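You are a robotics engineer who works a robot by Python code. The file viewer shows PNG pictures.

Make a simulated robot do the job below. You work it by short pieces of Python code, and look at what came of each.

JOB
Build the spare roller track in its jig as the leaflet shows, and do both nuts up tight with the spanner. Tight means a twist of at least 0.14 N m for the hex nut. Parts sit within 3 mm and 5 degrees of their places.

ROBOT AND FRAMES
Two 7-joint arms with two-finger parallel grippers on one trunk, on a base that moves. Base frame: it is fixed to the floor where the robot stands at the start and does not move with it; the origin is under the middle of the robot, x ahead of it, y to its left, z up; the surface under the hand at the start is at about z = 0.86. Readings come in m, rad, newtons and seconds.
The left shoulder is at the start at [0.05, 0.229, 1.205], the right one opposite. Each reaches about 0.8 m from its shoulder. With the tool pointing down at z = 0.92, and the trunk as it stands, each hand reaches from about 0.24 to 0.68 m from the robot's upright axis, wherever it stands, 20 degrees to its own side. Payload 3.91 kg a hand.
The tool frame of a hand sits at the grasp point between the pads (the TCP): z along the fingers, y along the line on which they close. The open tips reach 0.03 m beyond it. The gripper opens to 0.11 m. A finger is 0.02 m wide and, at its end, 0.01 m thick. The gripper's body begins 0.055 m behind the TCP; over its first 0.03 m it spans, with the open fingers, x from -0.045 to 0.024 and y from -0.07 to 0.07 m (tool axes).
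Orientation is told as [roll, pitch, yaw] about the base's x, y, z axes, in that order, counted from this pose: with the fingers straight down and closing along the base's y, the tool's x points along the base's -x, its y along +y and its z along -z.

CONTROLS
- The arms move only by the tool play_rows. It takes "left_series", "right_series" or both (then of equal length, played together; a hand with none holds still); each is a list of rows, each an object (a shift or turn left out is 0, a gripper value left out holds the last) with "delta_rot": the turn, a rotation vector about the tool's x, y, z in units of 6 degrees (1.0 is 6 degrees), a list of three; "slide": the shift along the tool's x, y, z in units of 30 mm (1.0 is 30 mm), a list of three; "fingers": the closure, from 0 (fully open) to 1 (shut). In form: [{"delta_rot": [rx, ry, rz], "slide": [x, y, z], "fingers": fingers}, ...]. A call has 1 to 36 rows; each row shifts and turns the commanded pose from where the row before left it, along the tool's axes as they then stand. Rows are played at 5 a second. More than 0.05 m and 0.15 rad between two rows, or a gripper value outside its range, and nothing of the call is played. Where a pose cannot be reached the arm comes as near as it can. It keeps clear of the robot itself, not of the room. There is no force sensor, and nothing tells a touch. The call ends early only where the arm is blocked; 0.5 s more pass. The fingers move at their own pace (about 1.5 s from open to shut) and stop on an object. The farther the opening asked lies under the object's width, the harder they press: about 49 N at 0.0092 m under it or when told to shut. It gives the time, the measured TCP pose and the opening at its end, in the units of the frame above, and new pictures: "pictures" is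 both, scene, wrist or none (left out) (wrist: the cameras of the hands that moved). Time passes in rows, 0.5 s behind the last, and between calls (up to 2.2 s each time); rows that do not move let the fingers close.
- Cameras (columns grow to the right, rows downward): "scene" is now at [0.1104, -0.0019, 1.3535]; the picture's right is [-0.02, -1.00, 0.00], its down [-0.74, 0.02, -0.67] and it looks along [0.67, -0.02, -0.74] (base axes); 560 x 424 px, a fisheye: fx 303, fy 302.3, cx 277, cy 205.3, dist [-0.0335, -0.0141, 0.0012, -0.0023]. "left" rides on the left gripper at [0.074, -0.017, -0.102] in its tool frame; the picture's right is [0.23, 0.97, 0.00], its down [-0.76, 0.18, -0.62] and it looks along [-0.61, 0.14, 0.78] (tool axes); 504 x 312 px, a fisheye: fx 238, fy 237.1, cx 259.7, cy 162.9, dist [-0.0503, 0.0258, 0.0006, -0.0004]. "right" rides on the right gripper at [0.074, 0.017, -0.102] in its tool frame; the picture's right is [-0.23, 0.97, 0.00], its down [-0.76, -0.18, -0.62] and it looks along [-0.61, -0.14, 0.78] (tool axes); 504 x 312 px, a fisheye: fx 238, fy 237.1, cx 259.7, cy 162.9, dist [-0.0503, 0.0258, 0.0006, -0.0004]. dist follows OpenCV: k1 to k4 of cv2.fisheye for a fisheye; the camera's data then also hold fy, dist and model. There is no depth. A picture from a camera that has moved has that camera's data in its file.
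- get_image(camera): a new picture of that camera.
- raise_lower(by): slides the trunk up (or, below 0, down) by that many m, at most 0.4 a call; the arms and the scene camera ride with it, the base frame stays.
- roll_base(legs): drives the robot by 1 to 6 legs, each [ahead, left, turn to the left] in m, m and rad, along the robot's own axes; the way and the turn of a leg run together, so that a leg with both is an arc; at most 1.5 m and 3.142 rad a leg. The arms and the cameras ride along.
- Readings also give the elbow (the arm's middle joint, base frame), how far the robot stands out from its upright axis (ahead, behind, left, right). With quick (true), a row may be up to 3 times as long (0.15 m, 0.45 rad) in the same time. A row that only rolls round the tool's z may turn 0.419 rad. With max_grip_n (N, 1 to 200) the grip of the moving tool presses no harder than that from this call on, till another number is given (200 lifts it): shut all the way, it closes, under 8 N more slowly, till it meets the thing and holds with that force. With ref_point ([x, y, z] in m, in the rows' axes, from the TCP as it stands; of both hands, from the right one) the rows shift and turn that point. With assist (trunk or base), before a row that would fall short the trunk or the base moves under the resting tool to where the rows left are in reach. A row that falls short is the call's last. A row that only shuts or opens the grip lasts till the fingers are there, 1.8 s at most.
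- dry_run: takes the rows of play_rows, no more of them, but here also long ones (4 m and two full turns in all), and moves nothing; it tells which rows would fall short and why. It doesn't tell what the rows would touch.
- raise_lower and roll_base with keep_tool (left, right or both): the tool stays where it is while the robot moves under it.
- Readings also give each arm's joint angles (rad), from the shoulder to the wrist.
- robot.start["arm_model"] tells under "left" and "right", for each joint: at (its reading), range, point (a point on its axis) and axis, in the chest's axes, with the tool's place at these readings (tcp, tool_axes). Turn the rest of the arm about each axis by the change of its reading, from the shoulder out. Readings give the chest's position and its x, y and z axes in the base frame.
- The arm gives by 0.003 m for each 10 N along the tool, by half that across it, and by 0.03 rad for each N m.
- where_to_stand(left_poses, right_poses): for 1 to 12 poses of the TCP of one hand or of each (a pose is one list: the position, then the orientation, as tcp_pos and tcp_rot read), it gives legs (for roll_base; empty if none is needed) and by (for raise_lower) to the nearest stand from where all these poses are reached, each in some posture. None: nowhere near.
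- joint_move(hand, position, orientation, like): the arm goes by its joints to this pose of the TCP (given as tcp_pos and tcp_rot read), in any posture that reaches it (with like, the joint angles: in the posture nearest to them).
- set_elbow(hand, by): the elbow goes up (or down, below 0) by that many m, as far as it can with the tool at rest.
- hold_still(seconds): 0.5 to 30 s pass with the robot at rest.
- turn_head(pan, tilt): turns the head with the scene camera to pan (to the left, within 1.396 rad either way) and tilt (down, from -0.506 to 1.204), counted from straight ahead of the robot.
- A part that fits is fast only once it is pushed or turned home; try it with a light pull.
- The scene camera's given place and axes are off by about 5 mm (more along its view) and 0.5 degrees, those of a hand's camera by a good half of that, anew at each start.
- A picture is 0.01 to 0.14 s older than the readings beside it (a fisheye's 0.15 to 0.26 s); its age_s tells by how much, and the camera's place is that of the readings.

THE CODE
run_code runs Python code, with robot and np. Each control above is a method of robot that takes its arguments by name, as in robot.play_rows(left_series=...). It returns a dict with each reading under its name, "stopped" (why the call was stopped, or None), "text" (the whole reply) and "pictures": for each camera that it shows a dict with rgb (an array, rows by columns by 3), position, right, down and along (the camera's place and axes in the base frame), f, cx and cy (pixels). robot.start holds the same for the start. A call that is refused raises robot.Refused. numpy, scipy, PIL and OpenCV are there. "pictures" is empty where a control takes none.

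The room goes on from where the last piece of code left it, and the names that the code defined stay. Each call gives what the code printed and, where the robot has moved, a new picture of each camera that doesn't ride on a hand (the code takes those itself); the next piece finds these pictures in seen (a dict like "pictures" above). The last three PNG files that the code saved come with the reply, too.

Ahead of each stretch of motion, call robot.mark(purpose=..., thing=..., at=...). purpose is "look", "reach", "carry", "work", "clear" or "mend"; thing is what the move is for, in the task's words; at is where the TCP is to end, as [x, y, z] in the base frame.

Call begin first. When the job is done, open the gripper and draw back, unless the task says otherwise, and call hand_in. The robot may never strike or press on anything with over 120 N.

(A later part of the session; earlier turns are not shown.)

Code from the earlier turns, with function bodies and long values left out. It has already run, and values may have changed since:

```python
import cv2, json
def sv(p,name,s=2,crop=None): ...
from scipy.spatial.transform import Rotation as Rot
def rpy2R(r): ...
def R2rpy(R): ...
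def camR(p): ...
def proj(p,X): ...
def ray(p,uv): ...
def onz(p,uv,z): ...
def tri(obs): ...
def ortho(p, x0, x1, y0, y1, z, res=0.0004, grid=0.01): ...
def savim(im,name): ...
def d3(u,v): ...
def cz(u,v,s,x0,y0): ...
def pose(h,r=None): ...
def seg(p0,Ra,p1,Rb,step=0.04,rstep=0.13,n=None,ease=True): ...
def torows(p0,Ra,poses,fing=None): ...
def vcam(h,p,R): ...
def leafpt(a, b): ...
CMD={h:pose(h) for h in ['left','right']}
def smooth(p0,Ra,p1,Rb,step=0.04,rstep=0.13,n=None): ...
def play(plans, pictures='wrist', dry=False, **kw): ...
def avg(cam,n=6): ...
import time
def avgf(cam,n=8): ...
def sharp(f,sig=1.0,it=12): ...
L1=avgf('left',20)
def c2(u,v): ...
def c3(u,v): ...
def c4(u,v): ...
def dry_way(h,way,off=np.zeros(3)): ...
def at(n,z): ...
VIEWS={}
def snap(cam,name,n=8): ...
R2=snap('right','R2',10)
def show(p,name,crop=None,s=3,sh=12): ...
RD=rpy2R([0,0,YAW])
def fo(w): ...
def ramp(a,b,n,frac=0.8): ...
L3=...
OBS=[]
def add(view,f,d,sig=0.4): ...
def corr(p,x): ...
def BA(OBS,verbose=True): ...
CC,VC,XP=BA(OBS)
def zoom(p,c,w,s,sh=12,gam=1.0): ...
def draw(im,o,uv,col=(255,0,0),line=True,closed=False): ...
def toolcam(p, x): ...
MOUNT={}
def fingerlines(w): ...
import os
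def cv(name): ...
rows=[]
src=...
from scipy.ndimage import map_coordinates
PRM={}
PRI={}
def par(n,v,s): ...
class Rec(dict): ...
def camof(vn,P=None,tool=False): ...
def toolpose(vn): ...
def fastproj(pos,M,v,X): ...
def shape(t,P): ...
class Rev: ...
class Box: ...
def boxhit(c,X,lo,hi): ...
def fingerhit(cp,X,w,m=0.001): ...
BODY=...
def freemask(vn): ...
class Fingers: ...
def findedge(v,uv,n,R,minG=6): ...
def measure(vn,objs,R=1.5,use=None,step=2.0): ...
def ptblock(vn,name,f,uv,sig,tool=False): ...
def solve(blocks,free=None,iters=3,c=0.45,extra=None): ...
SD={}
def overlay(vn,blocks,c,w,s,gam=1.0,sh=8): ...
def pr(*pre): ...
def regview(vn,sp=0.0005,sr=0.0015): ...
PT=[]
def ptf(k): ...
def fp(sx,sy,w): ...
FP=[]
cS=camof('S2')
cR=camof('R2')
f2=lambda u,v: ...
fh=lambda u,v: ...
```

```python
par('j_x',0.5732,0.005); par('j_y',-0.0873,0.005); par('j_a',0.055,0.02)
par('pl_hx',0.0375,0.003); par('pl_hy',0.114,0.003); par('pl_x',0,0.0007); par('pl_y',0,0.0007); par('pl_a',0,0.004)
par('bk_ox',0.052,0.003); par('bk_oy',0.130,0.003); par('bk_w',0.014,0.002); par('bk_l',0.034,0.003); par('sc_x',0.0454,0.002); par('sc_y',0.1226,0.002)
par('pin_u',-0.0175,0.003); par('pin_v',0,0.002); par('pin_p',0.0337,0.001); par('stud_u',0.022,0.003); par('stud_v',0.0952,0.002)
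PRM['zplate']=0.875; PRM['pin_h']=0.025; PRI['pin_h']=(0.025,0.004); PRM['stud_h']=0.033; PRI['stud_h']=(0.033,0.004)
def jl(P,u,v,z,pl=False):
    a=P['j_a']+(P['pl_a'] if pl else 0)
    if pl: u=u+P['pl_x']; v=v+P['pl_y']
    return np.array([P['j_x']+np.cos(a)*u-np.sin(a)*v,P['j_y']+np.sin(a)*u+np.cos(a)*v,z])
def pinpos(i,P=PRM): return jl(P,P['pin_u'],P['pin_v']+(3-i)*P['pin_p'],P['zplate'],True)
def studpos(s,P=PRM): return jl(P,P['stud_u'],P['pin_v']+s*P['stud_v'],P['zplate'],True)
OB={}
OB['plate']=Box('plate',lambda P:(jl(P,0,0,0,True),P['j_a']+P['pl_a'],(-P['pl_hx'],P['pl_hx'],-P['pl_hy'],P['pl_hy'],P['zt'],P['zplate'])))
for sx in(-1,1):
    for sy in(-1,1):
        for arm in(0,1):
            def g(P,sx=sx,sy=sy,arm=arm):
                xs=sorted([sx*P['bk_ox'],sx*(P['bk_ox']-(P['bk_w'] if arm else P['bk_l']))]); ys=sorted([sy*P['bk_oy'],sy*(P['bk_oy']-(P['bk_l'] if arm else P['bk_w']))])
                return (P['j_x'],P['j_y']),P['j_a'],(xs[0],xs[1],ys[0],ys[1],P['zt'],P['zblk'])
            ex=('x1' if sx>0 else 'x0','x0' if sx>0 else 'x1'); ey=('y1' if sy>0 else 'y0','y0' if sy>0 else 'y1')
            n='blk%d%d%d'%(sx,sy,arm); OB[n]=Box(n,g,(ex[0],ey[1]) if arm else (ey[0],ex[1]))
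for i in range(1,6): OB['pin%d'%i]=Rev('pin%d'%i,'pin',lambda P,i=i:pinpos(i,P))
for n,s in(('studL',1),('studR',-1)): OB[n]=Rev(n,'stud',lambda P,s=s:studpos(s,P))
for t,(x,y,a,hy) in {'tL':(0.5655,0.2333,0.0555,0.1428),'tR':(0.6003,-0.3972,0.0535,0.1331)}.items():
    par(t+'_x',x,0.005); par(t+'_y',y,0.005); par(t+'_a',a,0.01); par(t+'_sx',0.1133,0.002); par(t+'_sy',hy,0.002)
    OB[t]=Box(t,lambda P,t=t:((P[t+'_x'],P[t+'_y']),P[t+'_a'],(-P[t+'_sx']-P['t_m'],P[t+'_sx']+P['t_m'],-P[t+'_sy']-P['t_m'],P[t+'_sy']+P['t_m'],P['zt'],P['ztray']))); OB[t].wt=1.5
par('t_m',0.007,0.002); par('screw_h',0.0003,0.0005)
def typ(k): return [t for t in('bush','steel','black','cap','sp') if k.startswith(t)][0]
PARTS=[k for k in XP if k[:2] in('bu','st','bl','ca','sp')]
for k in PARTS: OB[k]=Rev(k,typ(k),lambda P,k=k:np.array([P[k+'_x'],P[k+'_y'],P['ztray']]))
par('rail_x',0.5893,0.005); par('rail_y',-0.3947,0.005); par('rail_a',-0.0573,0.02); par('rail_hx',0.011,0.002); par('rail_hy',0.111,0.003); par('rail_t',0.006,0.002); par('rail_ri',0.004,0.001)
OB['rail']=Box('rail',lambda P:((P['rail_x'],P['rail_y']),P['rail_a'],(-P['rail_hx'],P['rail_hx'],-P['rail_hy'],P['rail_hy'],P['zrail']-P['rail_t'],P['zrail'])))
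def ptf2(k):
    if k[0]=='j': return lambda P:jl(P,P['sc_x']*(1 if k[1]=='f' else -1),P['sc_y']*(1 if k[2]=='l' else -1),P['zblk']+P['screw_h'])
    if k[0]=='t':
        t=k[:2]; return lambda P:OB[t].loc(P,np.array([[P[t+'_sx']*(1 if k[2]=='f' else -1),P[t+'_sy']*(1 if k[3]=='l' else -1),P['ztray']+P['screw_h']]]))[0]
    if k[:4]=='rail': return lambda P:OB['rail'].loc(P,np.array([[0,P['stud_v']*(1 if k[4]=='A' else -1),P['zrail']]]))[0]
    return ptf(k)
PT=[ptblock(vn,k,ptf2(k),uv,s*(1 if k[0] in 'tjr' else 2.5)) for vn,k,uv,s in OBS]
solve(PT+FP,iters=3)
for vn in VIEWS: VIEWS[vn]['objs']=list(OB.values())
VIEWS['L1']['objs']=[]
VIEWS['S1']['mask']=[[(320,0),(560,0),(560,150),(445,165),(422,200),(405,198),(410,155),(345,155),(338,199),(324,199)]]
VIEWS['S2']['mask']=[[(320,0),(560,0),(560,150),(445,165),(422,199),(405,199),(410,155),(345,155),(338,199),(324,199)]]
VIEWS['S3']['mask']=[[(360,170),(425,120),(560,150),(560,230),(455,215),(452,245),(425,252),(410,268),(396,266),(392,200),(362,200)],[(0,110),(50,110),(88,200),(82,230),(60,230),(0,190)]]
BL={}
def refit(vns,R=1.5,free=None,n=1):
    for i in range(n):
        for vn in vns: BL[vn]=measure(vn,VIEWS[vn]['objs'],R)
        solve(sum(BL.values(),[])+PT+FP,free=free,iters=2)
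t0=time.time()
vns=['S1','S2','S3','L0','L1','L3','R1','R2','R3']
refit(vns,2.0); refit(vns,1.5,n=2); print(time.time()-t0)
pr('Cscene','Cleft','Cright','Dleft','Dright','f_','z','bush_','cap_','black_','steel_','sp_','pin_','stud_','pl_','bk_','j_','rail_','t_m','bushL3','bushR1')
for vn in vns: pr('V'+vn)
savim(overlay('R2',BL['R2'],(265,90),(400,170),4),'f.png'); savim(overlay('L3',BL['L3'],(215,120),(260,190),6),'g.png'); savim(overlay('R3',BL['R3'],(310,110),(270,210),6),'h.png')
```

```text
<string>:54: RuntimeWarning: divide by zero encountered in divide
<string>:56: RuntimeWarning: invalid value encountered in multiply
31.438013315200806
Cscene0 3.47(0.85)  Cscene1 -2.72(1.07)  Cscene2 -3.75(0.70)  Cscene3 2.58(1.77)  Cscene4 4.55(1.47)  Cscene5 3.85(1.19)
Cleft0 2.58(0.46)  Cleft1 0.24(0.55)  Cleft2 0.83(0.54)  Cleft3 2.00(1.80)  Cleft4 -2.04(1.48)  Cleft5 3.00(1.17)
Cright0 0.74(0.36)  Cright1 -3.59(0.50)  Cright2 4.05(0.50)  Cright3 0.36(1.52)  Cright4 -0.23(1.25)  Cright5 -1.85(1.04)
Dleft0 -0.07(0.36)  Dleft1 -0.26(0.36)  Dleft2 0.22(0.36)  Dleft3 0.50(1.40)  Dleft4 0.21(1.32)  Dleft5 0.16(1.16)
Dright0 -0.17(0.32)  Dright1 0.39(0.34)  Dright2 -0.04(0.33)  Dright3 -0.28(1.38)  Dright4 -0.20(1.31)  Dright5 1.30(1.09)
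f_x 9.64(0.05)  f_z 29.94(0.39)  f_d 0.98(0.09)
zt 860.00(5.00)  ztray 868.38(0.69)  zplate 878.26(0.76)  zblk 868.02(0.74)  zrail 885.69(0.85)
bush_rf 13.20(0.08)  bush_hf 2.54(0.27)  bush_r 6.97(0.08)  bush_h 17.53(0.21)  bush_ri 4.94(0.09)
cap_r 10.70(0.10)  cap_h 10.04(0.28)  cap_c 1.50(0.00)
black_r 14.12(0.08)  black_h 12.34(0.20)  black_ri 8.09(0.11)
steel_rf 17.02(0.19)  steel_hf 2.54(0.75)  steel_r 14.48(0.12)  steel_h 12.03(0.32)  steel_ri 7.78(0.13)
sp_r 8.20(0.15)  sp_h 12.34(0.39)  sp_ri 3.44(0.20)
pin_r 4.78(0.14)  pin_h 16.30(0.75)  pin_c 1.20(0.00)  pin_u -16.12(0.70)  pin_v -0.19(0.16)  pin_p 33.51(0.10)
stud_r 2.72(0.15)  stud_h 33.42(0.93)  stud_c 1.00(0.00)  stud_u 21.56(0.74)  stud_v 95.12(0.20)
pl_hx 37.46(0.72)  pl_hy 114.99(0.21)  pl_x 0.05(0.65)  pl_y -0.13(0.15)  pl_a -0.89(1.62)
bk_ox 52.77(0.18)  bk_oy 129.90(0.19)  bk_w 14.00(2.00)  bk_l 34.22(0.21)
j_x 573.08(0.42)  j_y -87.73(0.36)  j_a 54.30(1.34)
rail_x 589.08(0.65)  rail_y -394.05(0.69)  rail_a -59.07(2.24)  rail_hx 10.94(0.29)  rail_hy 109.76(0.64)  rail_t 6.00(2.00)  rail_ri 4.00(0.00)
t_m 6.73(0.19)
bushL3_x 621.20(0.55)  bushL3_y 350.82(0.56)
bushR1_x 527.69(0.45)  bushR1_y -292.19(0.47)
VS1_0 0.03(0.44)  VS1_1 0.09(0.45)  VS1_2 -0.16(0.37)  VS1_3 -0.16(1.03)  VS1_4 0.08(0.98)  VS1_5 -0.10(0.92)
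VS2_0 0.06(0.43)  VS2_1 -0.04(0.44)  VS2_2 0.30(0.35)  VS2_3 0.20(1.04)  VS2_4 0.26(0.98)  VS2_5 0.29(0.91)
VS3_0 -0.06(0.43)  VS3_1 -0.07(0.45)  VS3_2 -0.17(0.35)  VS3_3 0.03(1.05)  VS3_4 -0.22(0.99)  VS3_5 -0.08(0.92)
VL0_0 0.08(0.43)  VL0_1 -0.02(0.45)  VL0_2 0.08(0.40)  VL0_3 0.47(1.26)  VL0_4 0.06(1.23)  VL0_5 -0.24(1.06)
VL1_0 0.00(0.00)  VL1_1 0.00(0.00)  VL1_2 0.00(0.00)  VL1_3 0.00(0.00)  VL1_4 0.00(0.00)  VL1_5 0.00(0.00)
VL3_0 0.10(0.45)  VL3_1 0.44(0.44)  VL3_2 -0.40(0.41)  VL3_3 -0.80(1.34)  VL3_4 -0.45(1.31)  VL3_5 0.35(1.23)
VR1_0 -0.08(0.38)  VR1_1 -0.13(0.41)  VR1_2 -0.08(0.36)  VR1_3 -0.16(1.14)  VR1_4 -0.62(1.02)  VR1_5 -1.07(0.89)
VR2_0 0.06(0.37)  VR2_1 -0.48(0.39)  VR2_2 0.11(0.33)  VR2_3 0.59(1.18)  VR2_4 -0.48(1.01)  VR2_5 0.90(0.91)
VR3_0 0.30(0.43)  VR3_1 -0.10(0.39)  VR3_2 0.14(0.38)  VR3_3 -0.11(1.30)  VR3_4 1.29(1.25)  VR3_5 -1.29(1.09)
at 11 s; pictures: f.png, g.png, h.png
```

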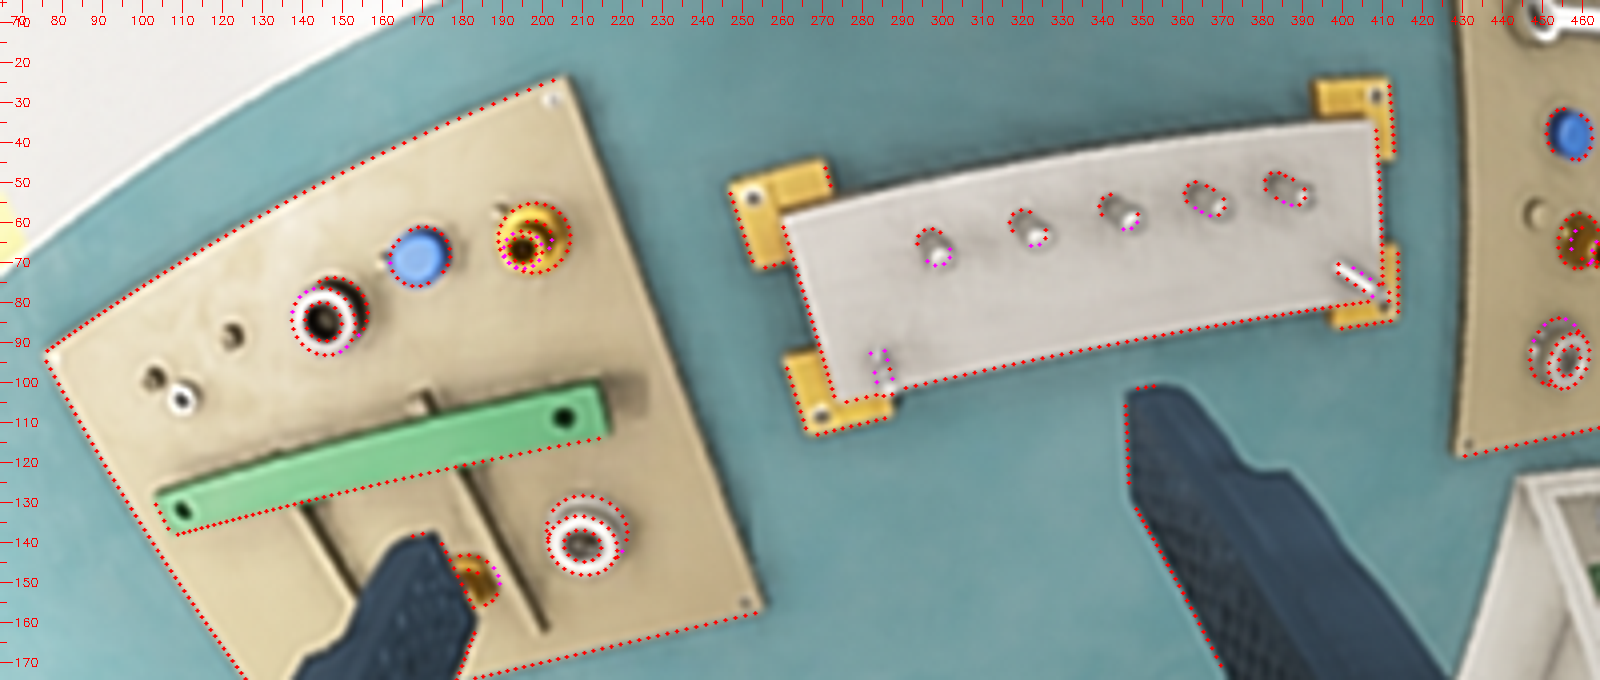

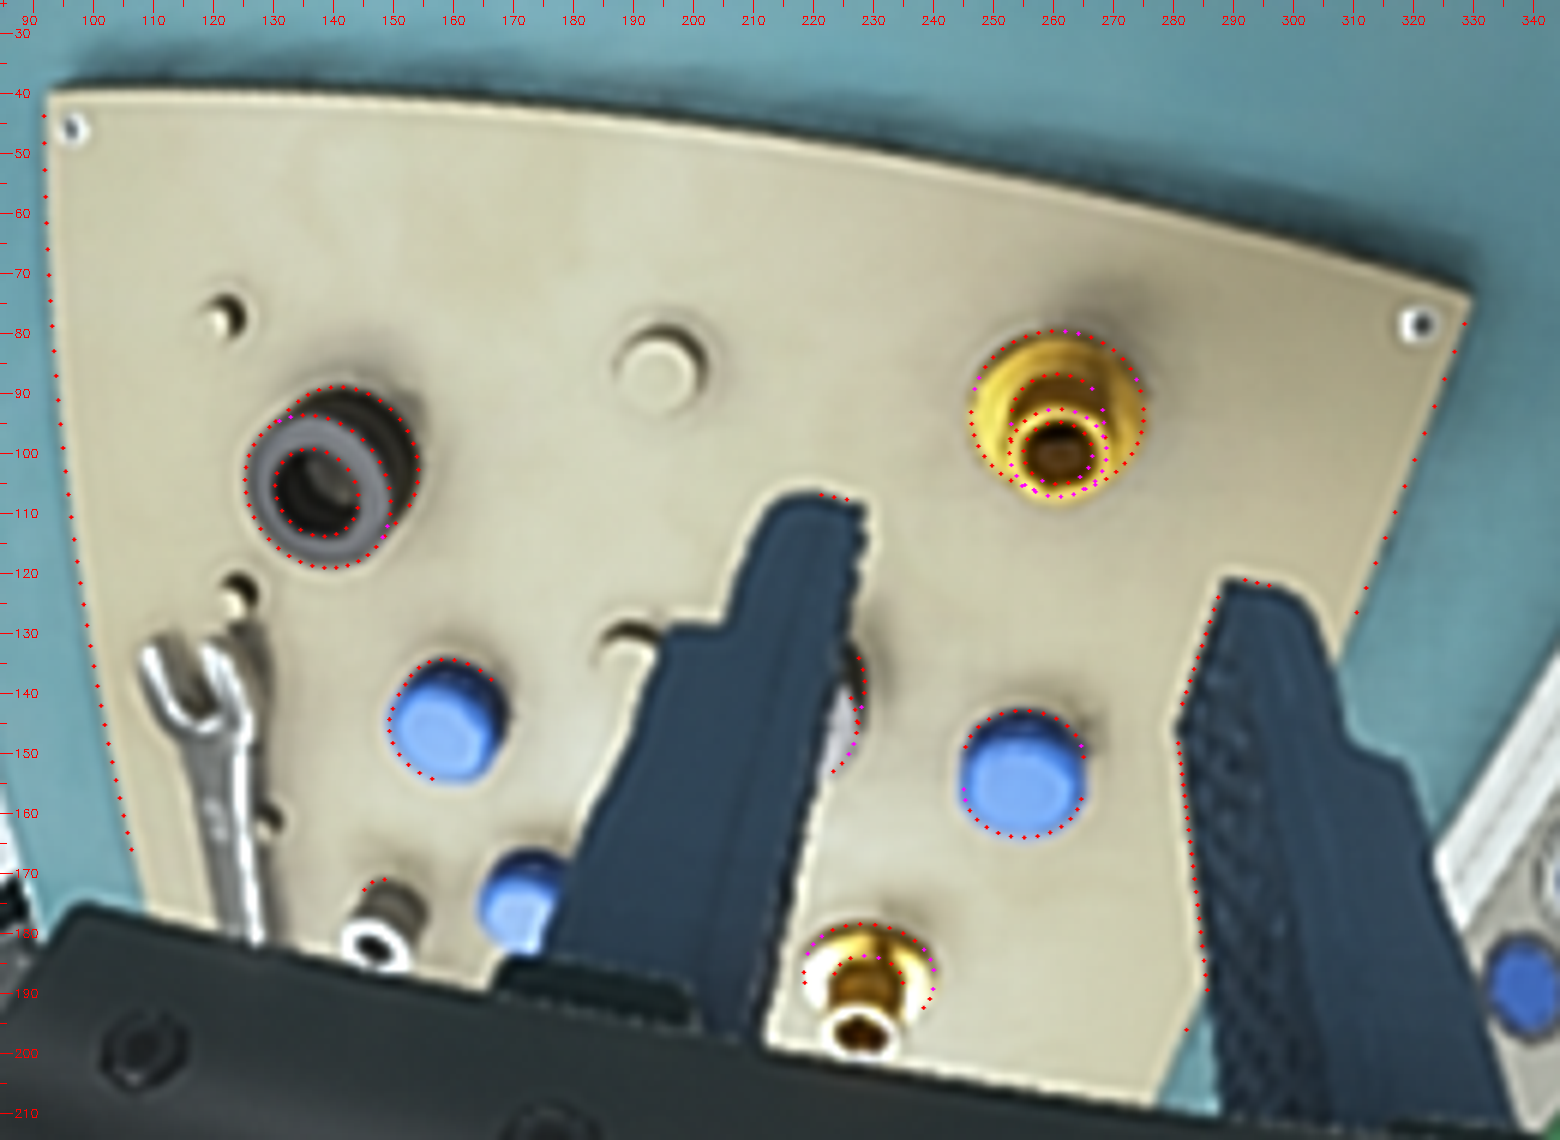

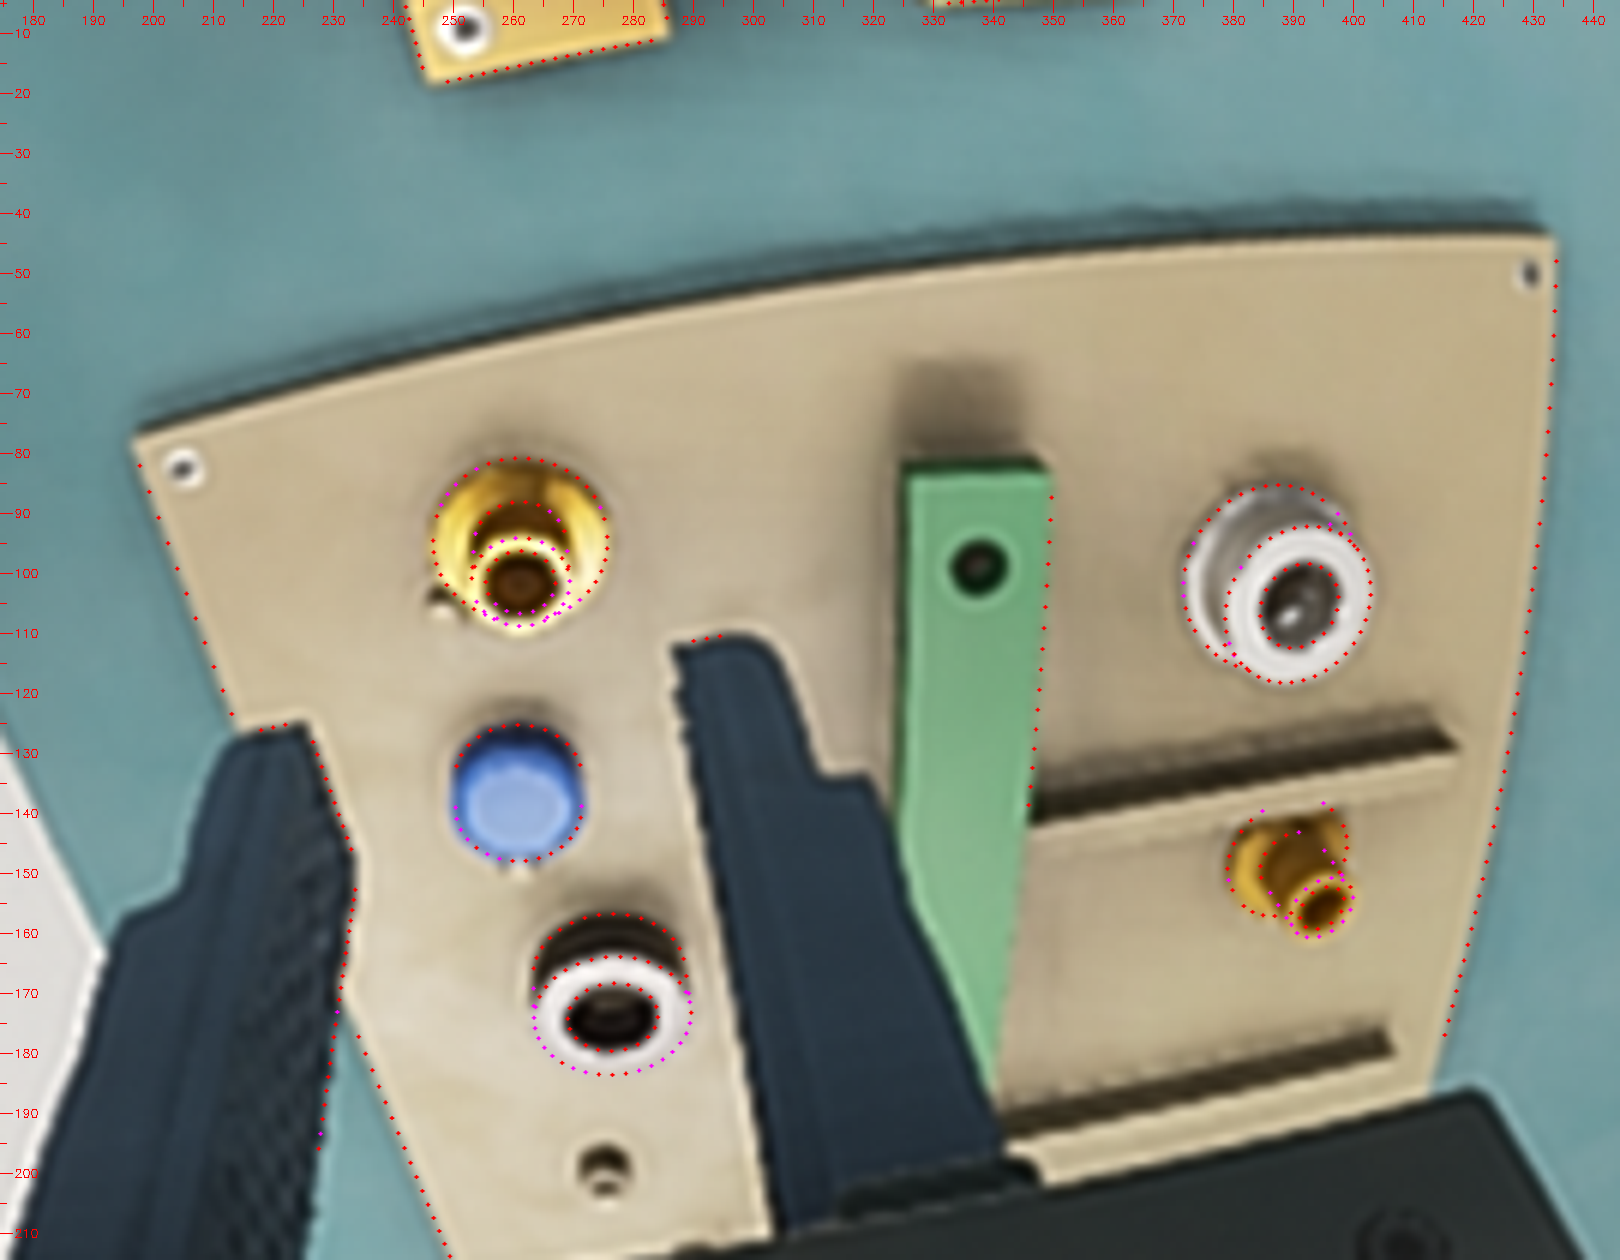

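```python
import warnings; warnings.filterwarnings('ignore')
AM=robot.start['arm_model']
def fk(h,q,chest):
    m=AM[h]; R=np.eye(3); t=np.zeros(3)
    for i in range(7):
        a=np.array(m['axis'][i]); a=a/np.linalg.norm(a); p=np.array(m['point'][i]); Ri=Rot.from_rotvec(a*(q[i]-m['at'][i])).as_matrix()
        t=t+R@(p-Ri@p); R=R@Ri
    Rc=np.array(chest[1]).T
    return chest[0]+Rc@(R@np.array(m['tcp'])+t),Rc@R@np.array(m['tool_axes']).T
def camtool(v):
    h=v['cam']; R=camR(v)@MOUNT[h][1].T; return v['position']-R@MOUNT[h][0],R
def cmp(vn):
    v=VIEWS[vn]; ref=v.get('cmd',v['tcp'])
    for n,(p,R) in [('read',v['tcp']),('camd',camtool(v)),('fk',fk(v['cam'],v['q'],v['chest'])),('seen',toolpose(vn))]:
        print(vn,n,((p-ref[0])*1e3).round(2),(Rot.from_matrix(R@ref[1].T).as_rotvec()*1e3).round(1))
for vn in ['L0','L3','R1','R2','R3']: cmp(vn)
```

```text
L0 read [0. 0. 0.] [0. 0. 0.]
L0 camd [-1.62  0.06  0.89] [-1.5  1.4 -1.3]
L0 fk [-1.66 -0.47  0.64] [-0.  -0.3 -0.1]
L0 seen [-1.55  0.2   1.15] [-1.8  1.3 -1.1]
L3 read [-1.2 -1.7 -0.1] [ 7.  -0.6  3. ]
L3 camd [-1.03 -0.27 -1.57] [ 5.7 -2.2  4.3]
L3 fk [-0.57 -0.72 -1.24] [4.2 0.5 2.7]
L3 seen [-0.87 -0.53 -0.55] [ 4.3 -2.1  3.7]
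R1 read [0. 0. 0.] [0. 0. 0.]
R1 camd [ 1.03 -0.21  1.35] [ 0.5 -1.5  1.1]
R1 fk [-1.06  0.5   1.21] [ 0.2 -1.7  2.6]
R1 seen [ 0.61 -0.08  1.05] [-1.2 -1.   2.7]
R2 read [0. 0. 0.] [0. 0. 0.]
R2 camd [ 0.8  -1.04  2.51] [-1.  -1.9  0.9]
R2 fk [-0.26  0.44  0.94] [ 0.7 -1.   1.9]
R2 seen [ 0.2  -0.7   1.78] [-1.3 -0.9  1. ]
R3 read [-0.1 -1.4  0. ] [-1.   0.9 -0. ]
R3 camd [-1.53 -1.31  1.54] [ 2.3  0.6 -2. ]
R3 fk [-0.64 -0.38 -0.73] [-0.3  1.5  0.3]
R3 seen [-0.84 -1.14  1.07] [2.6 1.  1. ]
at 11 s; pictures: none, as the robot has not moved
```

```python
OFF={}
def setoff(vn):
    v=VIEWS[vn]; OFF[v['cam']]=toolpose(vn)[0]-v['cmd'][0]; return OFF[v['cam']]
setoff('L3'); setoff('R3')
def xy(k): return np.array([PRM[k+'_x'],PRM[k+'_y']])
def P3(a,z): return np.array([a[0],a[1],z])
def down(p0,Ra,p1,Rb,n=5,lat=0.5):
    # lateral part first, easing out at the end
    out=[]; rv=Rot.from_matrix(Ra.T@Rb).as_rotvec()
    for i in range(1,n+1):
        t=i/n; s=0.3*(1-(1-t)**2)+0.7*(3*t*t-2*t**3); l=min(1,t/lat)
        out.append((np.array([*(p0[:2]+(p1-p0)[:2]*l),p0[2]+(p1[2]-p0[2])*s]),Ra@Rot.from_rotvec(rv*l).as_matrix()))
    return out
gl=P3(xy('bushL3'),0.9045); gr=P3(xy('bushR1'),0.9045)
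plan={}
for h,g in(('left',gl),('right',gr)):
    ps=down(*CMD[h],g-OFF[h],RD,5); plan[h]=(ps+[ps[-1]],[None]*5+[1.0])
robot.mark(purpose='reach',thing='bushes',at=gl.tolist())
r=play(plan,pictures=None,max_grip_n=20)
L4=snap('left','L4',8); R4=snap('right','R4',8)
savim(np.hstack([zoom(L4,(260,120),(160,180),5)[0],zoom(R4,(260,120),(160,180),5)[0]]),'f.png')
```

```text
left t 13.7 at [0.6222 0.3508 0.9048] rot [ 0.001  0.004 -1.515] err mm [ 0.1 -0.6 -0.3] rerr [ 0.004 -0.001  0.005] open 0.0153 q [1.288, 1.133, -1.546, 1.51, 1.459, -1.333, -1.127]
right t 13.7 at [ 0.5285 -0.2903  0.9043] rot [-0.001  0.001 -1.516] err mm [-0.   0.7  0.9] rerr [0.001 0.001 0.004] open 0.0153 q [1.26, 1.012, -1.604, 2.068, -1.861, 1.391, -0.539]
at 14 s; pictures: scene, f.png
```

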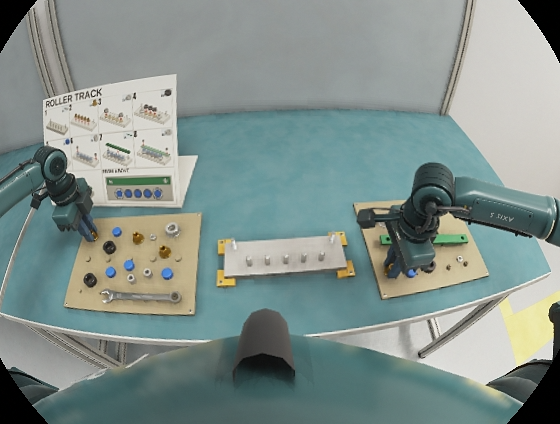

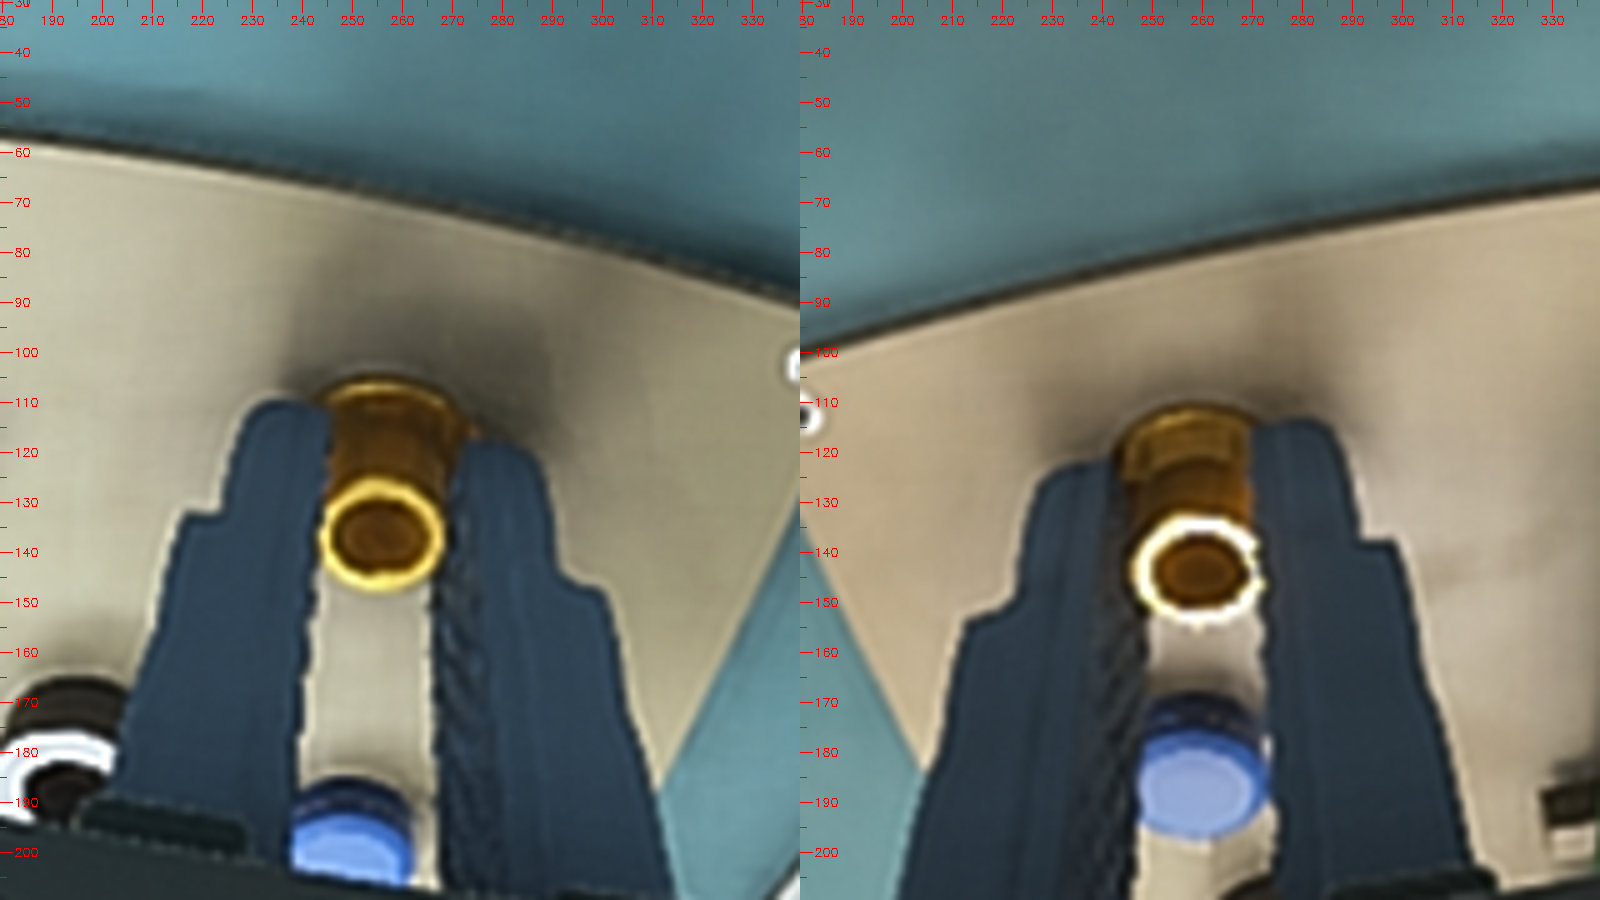

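```python
src2=r'''
class Fingers:
    name='fingers'
    def __init__(s,w,vn=None): s.w=w; s.k='fd_'+vn
    def feats(s):
        out=[]
        if s.k not in PRM: par(s.k,0,0.0007)
        for sg in(-1,1):
            def a(P,cp,t,sg=sg): return np.stack([0*t+P['f_x'],sg*(s.w/2+P['f_d']+P[s.k]+0.0015+0.004*t),0*t+P['f_z']],1)
            def b(P,cp,t,sg=sg): return np.stack([P['f_x']*(0.8-1.6*t),0*t+sg*(s.w/2+P['f_d']+P[s.k]),0*t+P['f_z']],1)
            def c(P,cp,t,sg=sg): return np.stack([0*t-P['f_x'],0*t+sg*(s.w/2+P['f_d']+P[s.k]),0.027-0.04*t],1)
            out+=[('tipa%d'%sg,a,None),('tipb%d'%sg,b,('in',sg)),('back%d'%sg,c,('in',sg))]
        return out
'''
exec(src2)
s=open('fit.py').read().replace("Fingers(v['open'])","Fingers(v['open'],vn)")
i=s.index('def measure'); j=s.index('def ptblock'); exec(s[i:j])
def held(k,t,z,x=0.0):
    par('h_%s_x'%k,x,0.003); par('h_%s_y'%k,0,0.0007); par('h_%s_z'%k,z,0.001)
    return Rev('h_'+k,t,lambda P:np.array([P['h_%s_x'%k],P['h_%s_y'%k],P['h_%s_z'%k]]),up=-1)
HELD={}
def addview(vn,heldobjs=(),R=(3,2,1.5),freeextra=()):
    v=VIEWS[vn]; regview(vn,0.0007,0.0015); v['objs']=list(OB.values()); v['held']=list(heldobjs)
    fr=lambda k:k.startswith('V'+vn+'_') or k=='fd_'+vn or any(k.startswith(o.name+'_') for o in heldobjs) or any(k.startswith(e) for e in freeextra)
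    for r_ in R:
        BL[vn]=measure(vn,v['objs'],r_); solve(BL[vn],free=fr,iters=3,c=0.45 if r_<2 else 1.0)
def hpos(o): return o.base(PRM)
for k in('bushL3','bushR1'): OB.pop(k)
HELD['left']=held('bushL3','bush',0.0365); HELD['right']=held('bushR1','bush',0.0365)
addview('L4',[HELD['left']]); addview('R4',[HELD['right']])
def holdz(vn,o,z):
    k=o.name+'_z'; PRI[k]=(toolpose(vn)[0][2]-z,0.0002)
for it in range(2):
    holdz('L4',HELD['left'],PRM['ztray']); holdz('R4',HELD['right'],PRM['ztray'])
    refit(['L3','R3','L4','R4','R2'] if it==0 else ['L4','R4'],1.5)
pr('Cleft','Cright','f_','fd_','z','bush_','h_','bushL3','bushR1','VL4','VR4')
for vn in ['L3','L4','R3','R4']: cmp(vn)
for vn,h in(('L4','left'),('R4','right')):
    p,R=toolpose(vn); print(p+R@hpos(HELD[h]))
savim(np.hstack([overlay('L4',BL['L4'],(257,130),(80,90),10),overlay('R4',BL['R4'],(260,135),(80,90),10)]),'f.png')
savim(np.vstack([overlay('L4',BL['L4'],(252,110),(500,220),3),overlay('R4',BL['R4'],(252,110),(500,220),3)]),'g.png')
```

```text
Cleft0 2.10(0.44)  Cleft1 0.16(0.52)  Cleft2 0.63(0.62)  Cleft3 1.81(1.72)  Cleft4 -0.41(1.39)  Cleft5 2.82(1.12)
Cright0 0.72(0.34)  Cright1 -3.47(0.48)  Cright2 4.00(0.55)  Cright3 0.33(1.43)  Cright4 0.30(1.19)  Cright5 -2.17(0.99)
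f_x 9.66(0.05)  f_z 29.96(0.37)  f_d 1.04(0.18)
fd_L4 -0.47(0.17)  fd_R4 -0.45(0.18)  fd_L3 -0.28(0.13)  fd_R3 -0.12(0.15)  fd_R2 0.02(0.08)
zt 860.00(5.00)  ztray 868.68(0.65)  zplate 878.51(0.75)  zblk 868.28(0.71)  zrail 885.80(0.82)
bush_rf 13.13(0.08)  bush_hf 2.87(0.24)  bush_r 7.11(0.06)  bush_h 17.51(0.18)  bush_ri 5.08(0.07)
h_bushL3_x 0.31(0.26)  h_bushL3_y -0.05(0.11)  h_bushL3_z 35.99(0.20)  h_bushR1_x -0.83(0.26)  h_bushR1_y 0.00(0.13)  h_bushR1_z 35.23(0.20)
bushL3_x 620.71(0.50)  bushL3_y 350.59(0.53)
bushR1_x 527.70(0.41)  bushR1_y -291.92(0.42)
VL4_0 0.65(0.45)  VL4_1 -0.40(0.45)  VL4_2 -0.20(0.39)  VL4_3 0.50(1.38)  VL4_4 0.22(1.37)  VL4_5 0.26(1.22)
VR4_0 -0.07(0.41)  VR4_1 0.77(0.38)  VR4_2 0.08(0.37)  VR4_3 -0.86(1.35)  VR4_4 0.73(1.19)  VR4_5 -0.48(1.03)
L3 read [-1.2 -1.7 -0.1] [ 7.  -0.6  3. ]
L3 camd [-1.03 -0.27 -1.57] [ 5.7 -2.2  4.3]
L3 fk [-0.57 -0.72 -1.24] [4.2 0.5 2.7]
L3 seen [-1.26 -0.72 -0.43] [ 3.6 -1.   2.9]
L4 read [ 0.13 -0.55 -0.25] [ 4.  -0.8  5. ]
L4 camd [-1.5  -1.61 -0.45] [ 5.8 -1.1  4.5]
L4 fk [ 0.31 -0.26 -0.47] [ 4.  -1.5  4.5]
L4 seen [-1.04 -1.01 -0.18] [ 5.7 -0.4  3.8]
R3 read [-0.1 -1.4  0. ] [-1.   0.9 -0. ]
R3 camd [-1.53 -1.31  1.54] [ 2.3  0.6 -2. ]
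R3 fk [-0.64 -0.38 -0.73] [-0.3  1.5  0.3]
R3 seen [-0.87 -1.05  0.96] [2.8 1.  1. ]
R4 read [-0.03  0.75  0.87] [0.9 1.1 4. ]
R4 camd [-0.72  0.9   0.5 ] [-1.7  0.1  0.5]
R4 fk [0.29 1.79 0.08] [ 0.3 -0.7  3.3]
R4 seen [-0.59  0.3   0.66] [-2.4  0.5  2.9]
[0.621  0.3509 0.8689]
[ 0.528  -0.2917  0.8689]
at 14 s; pictures: f.png, g.png
```

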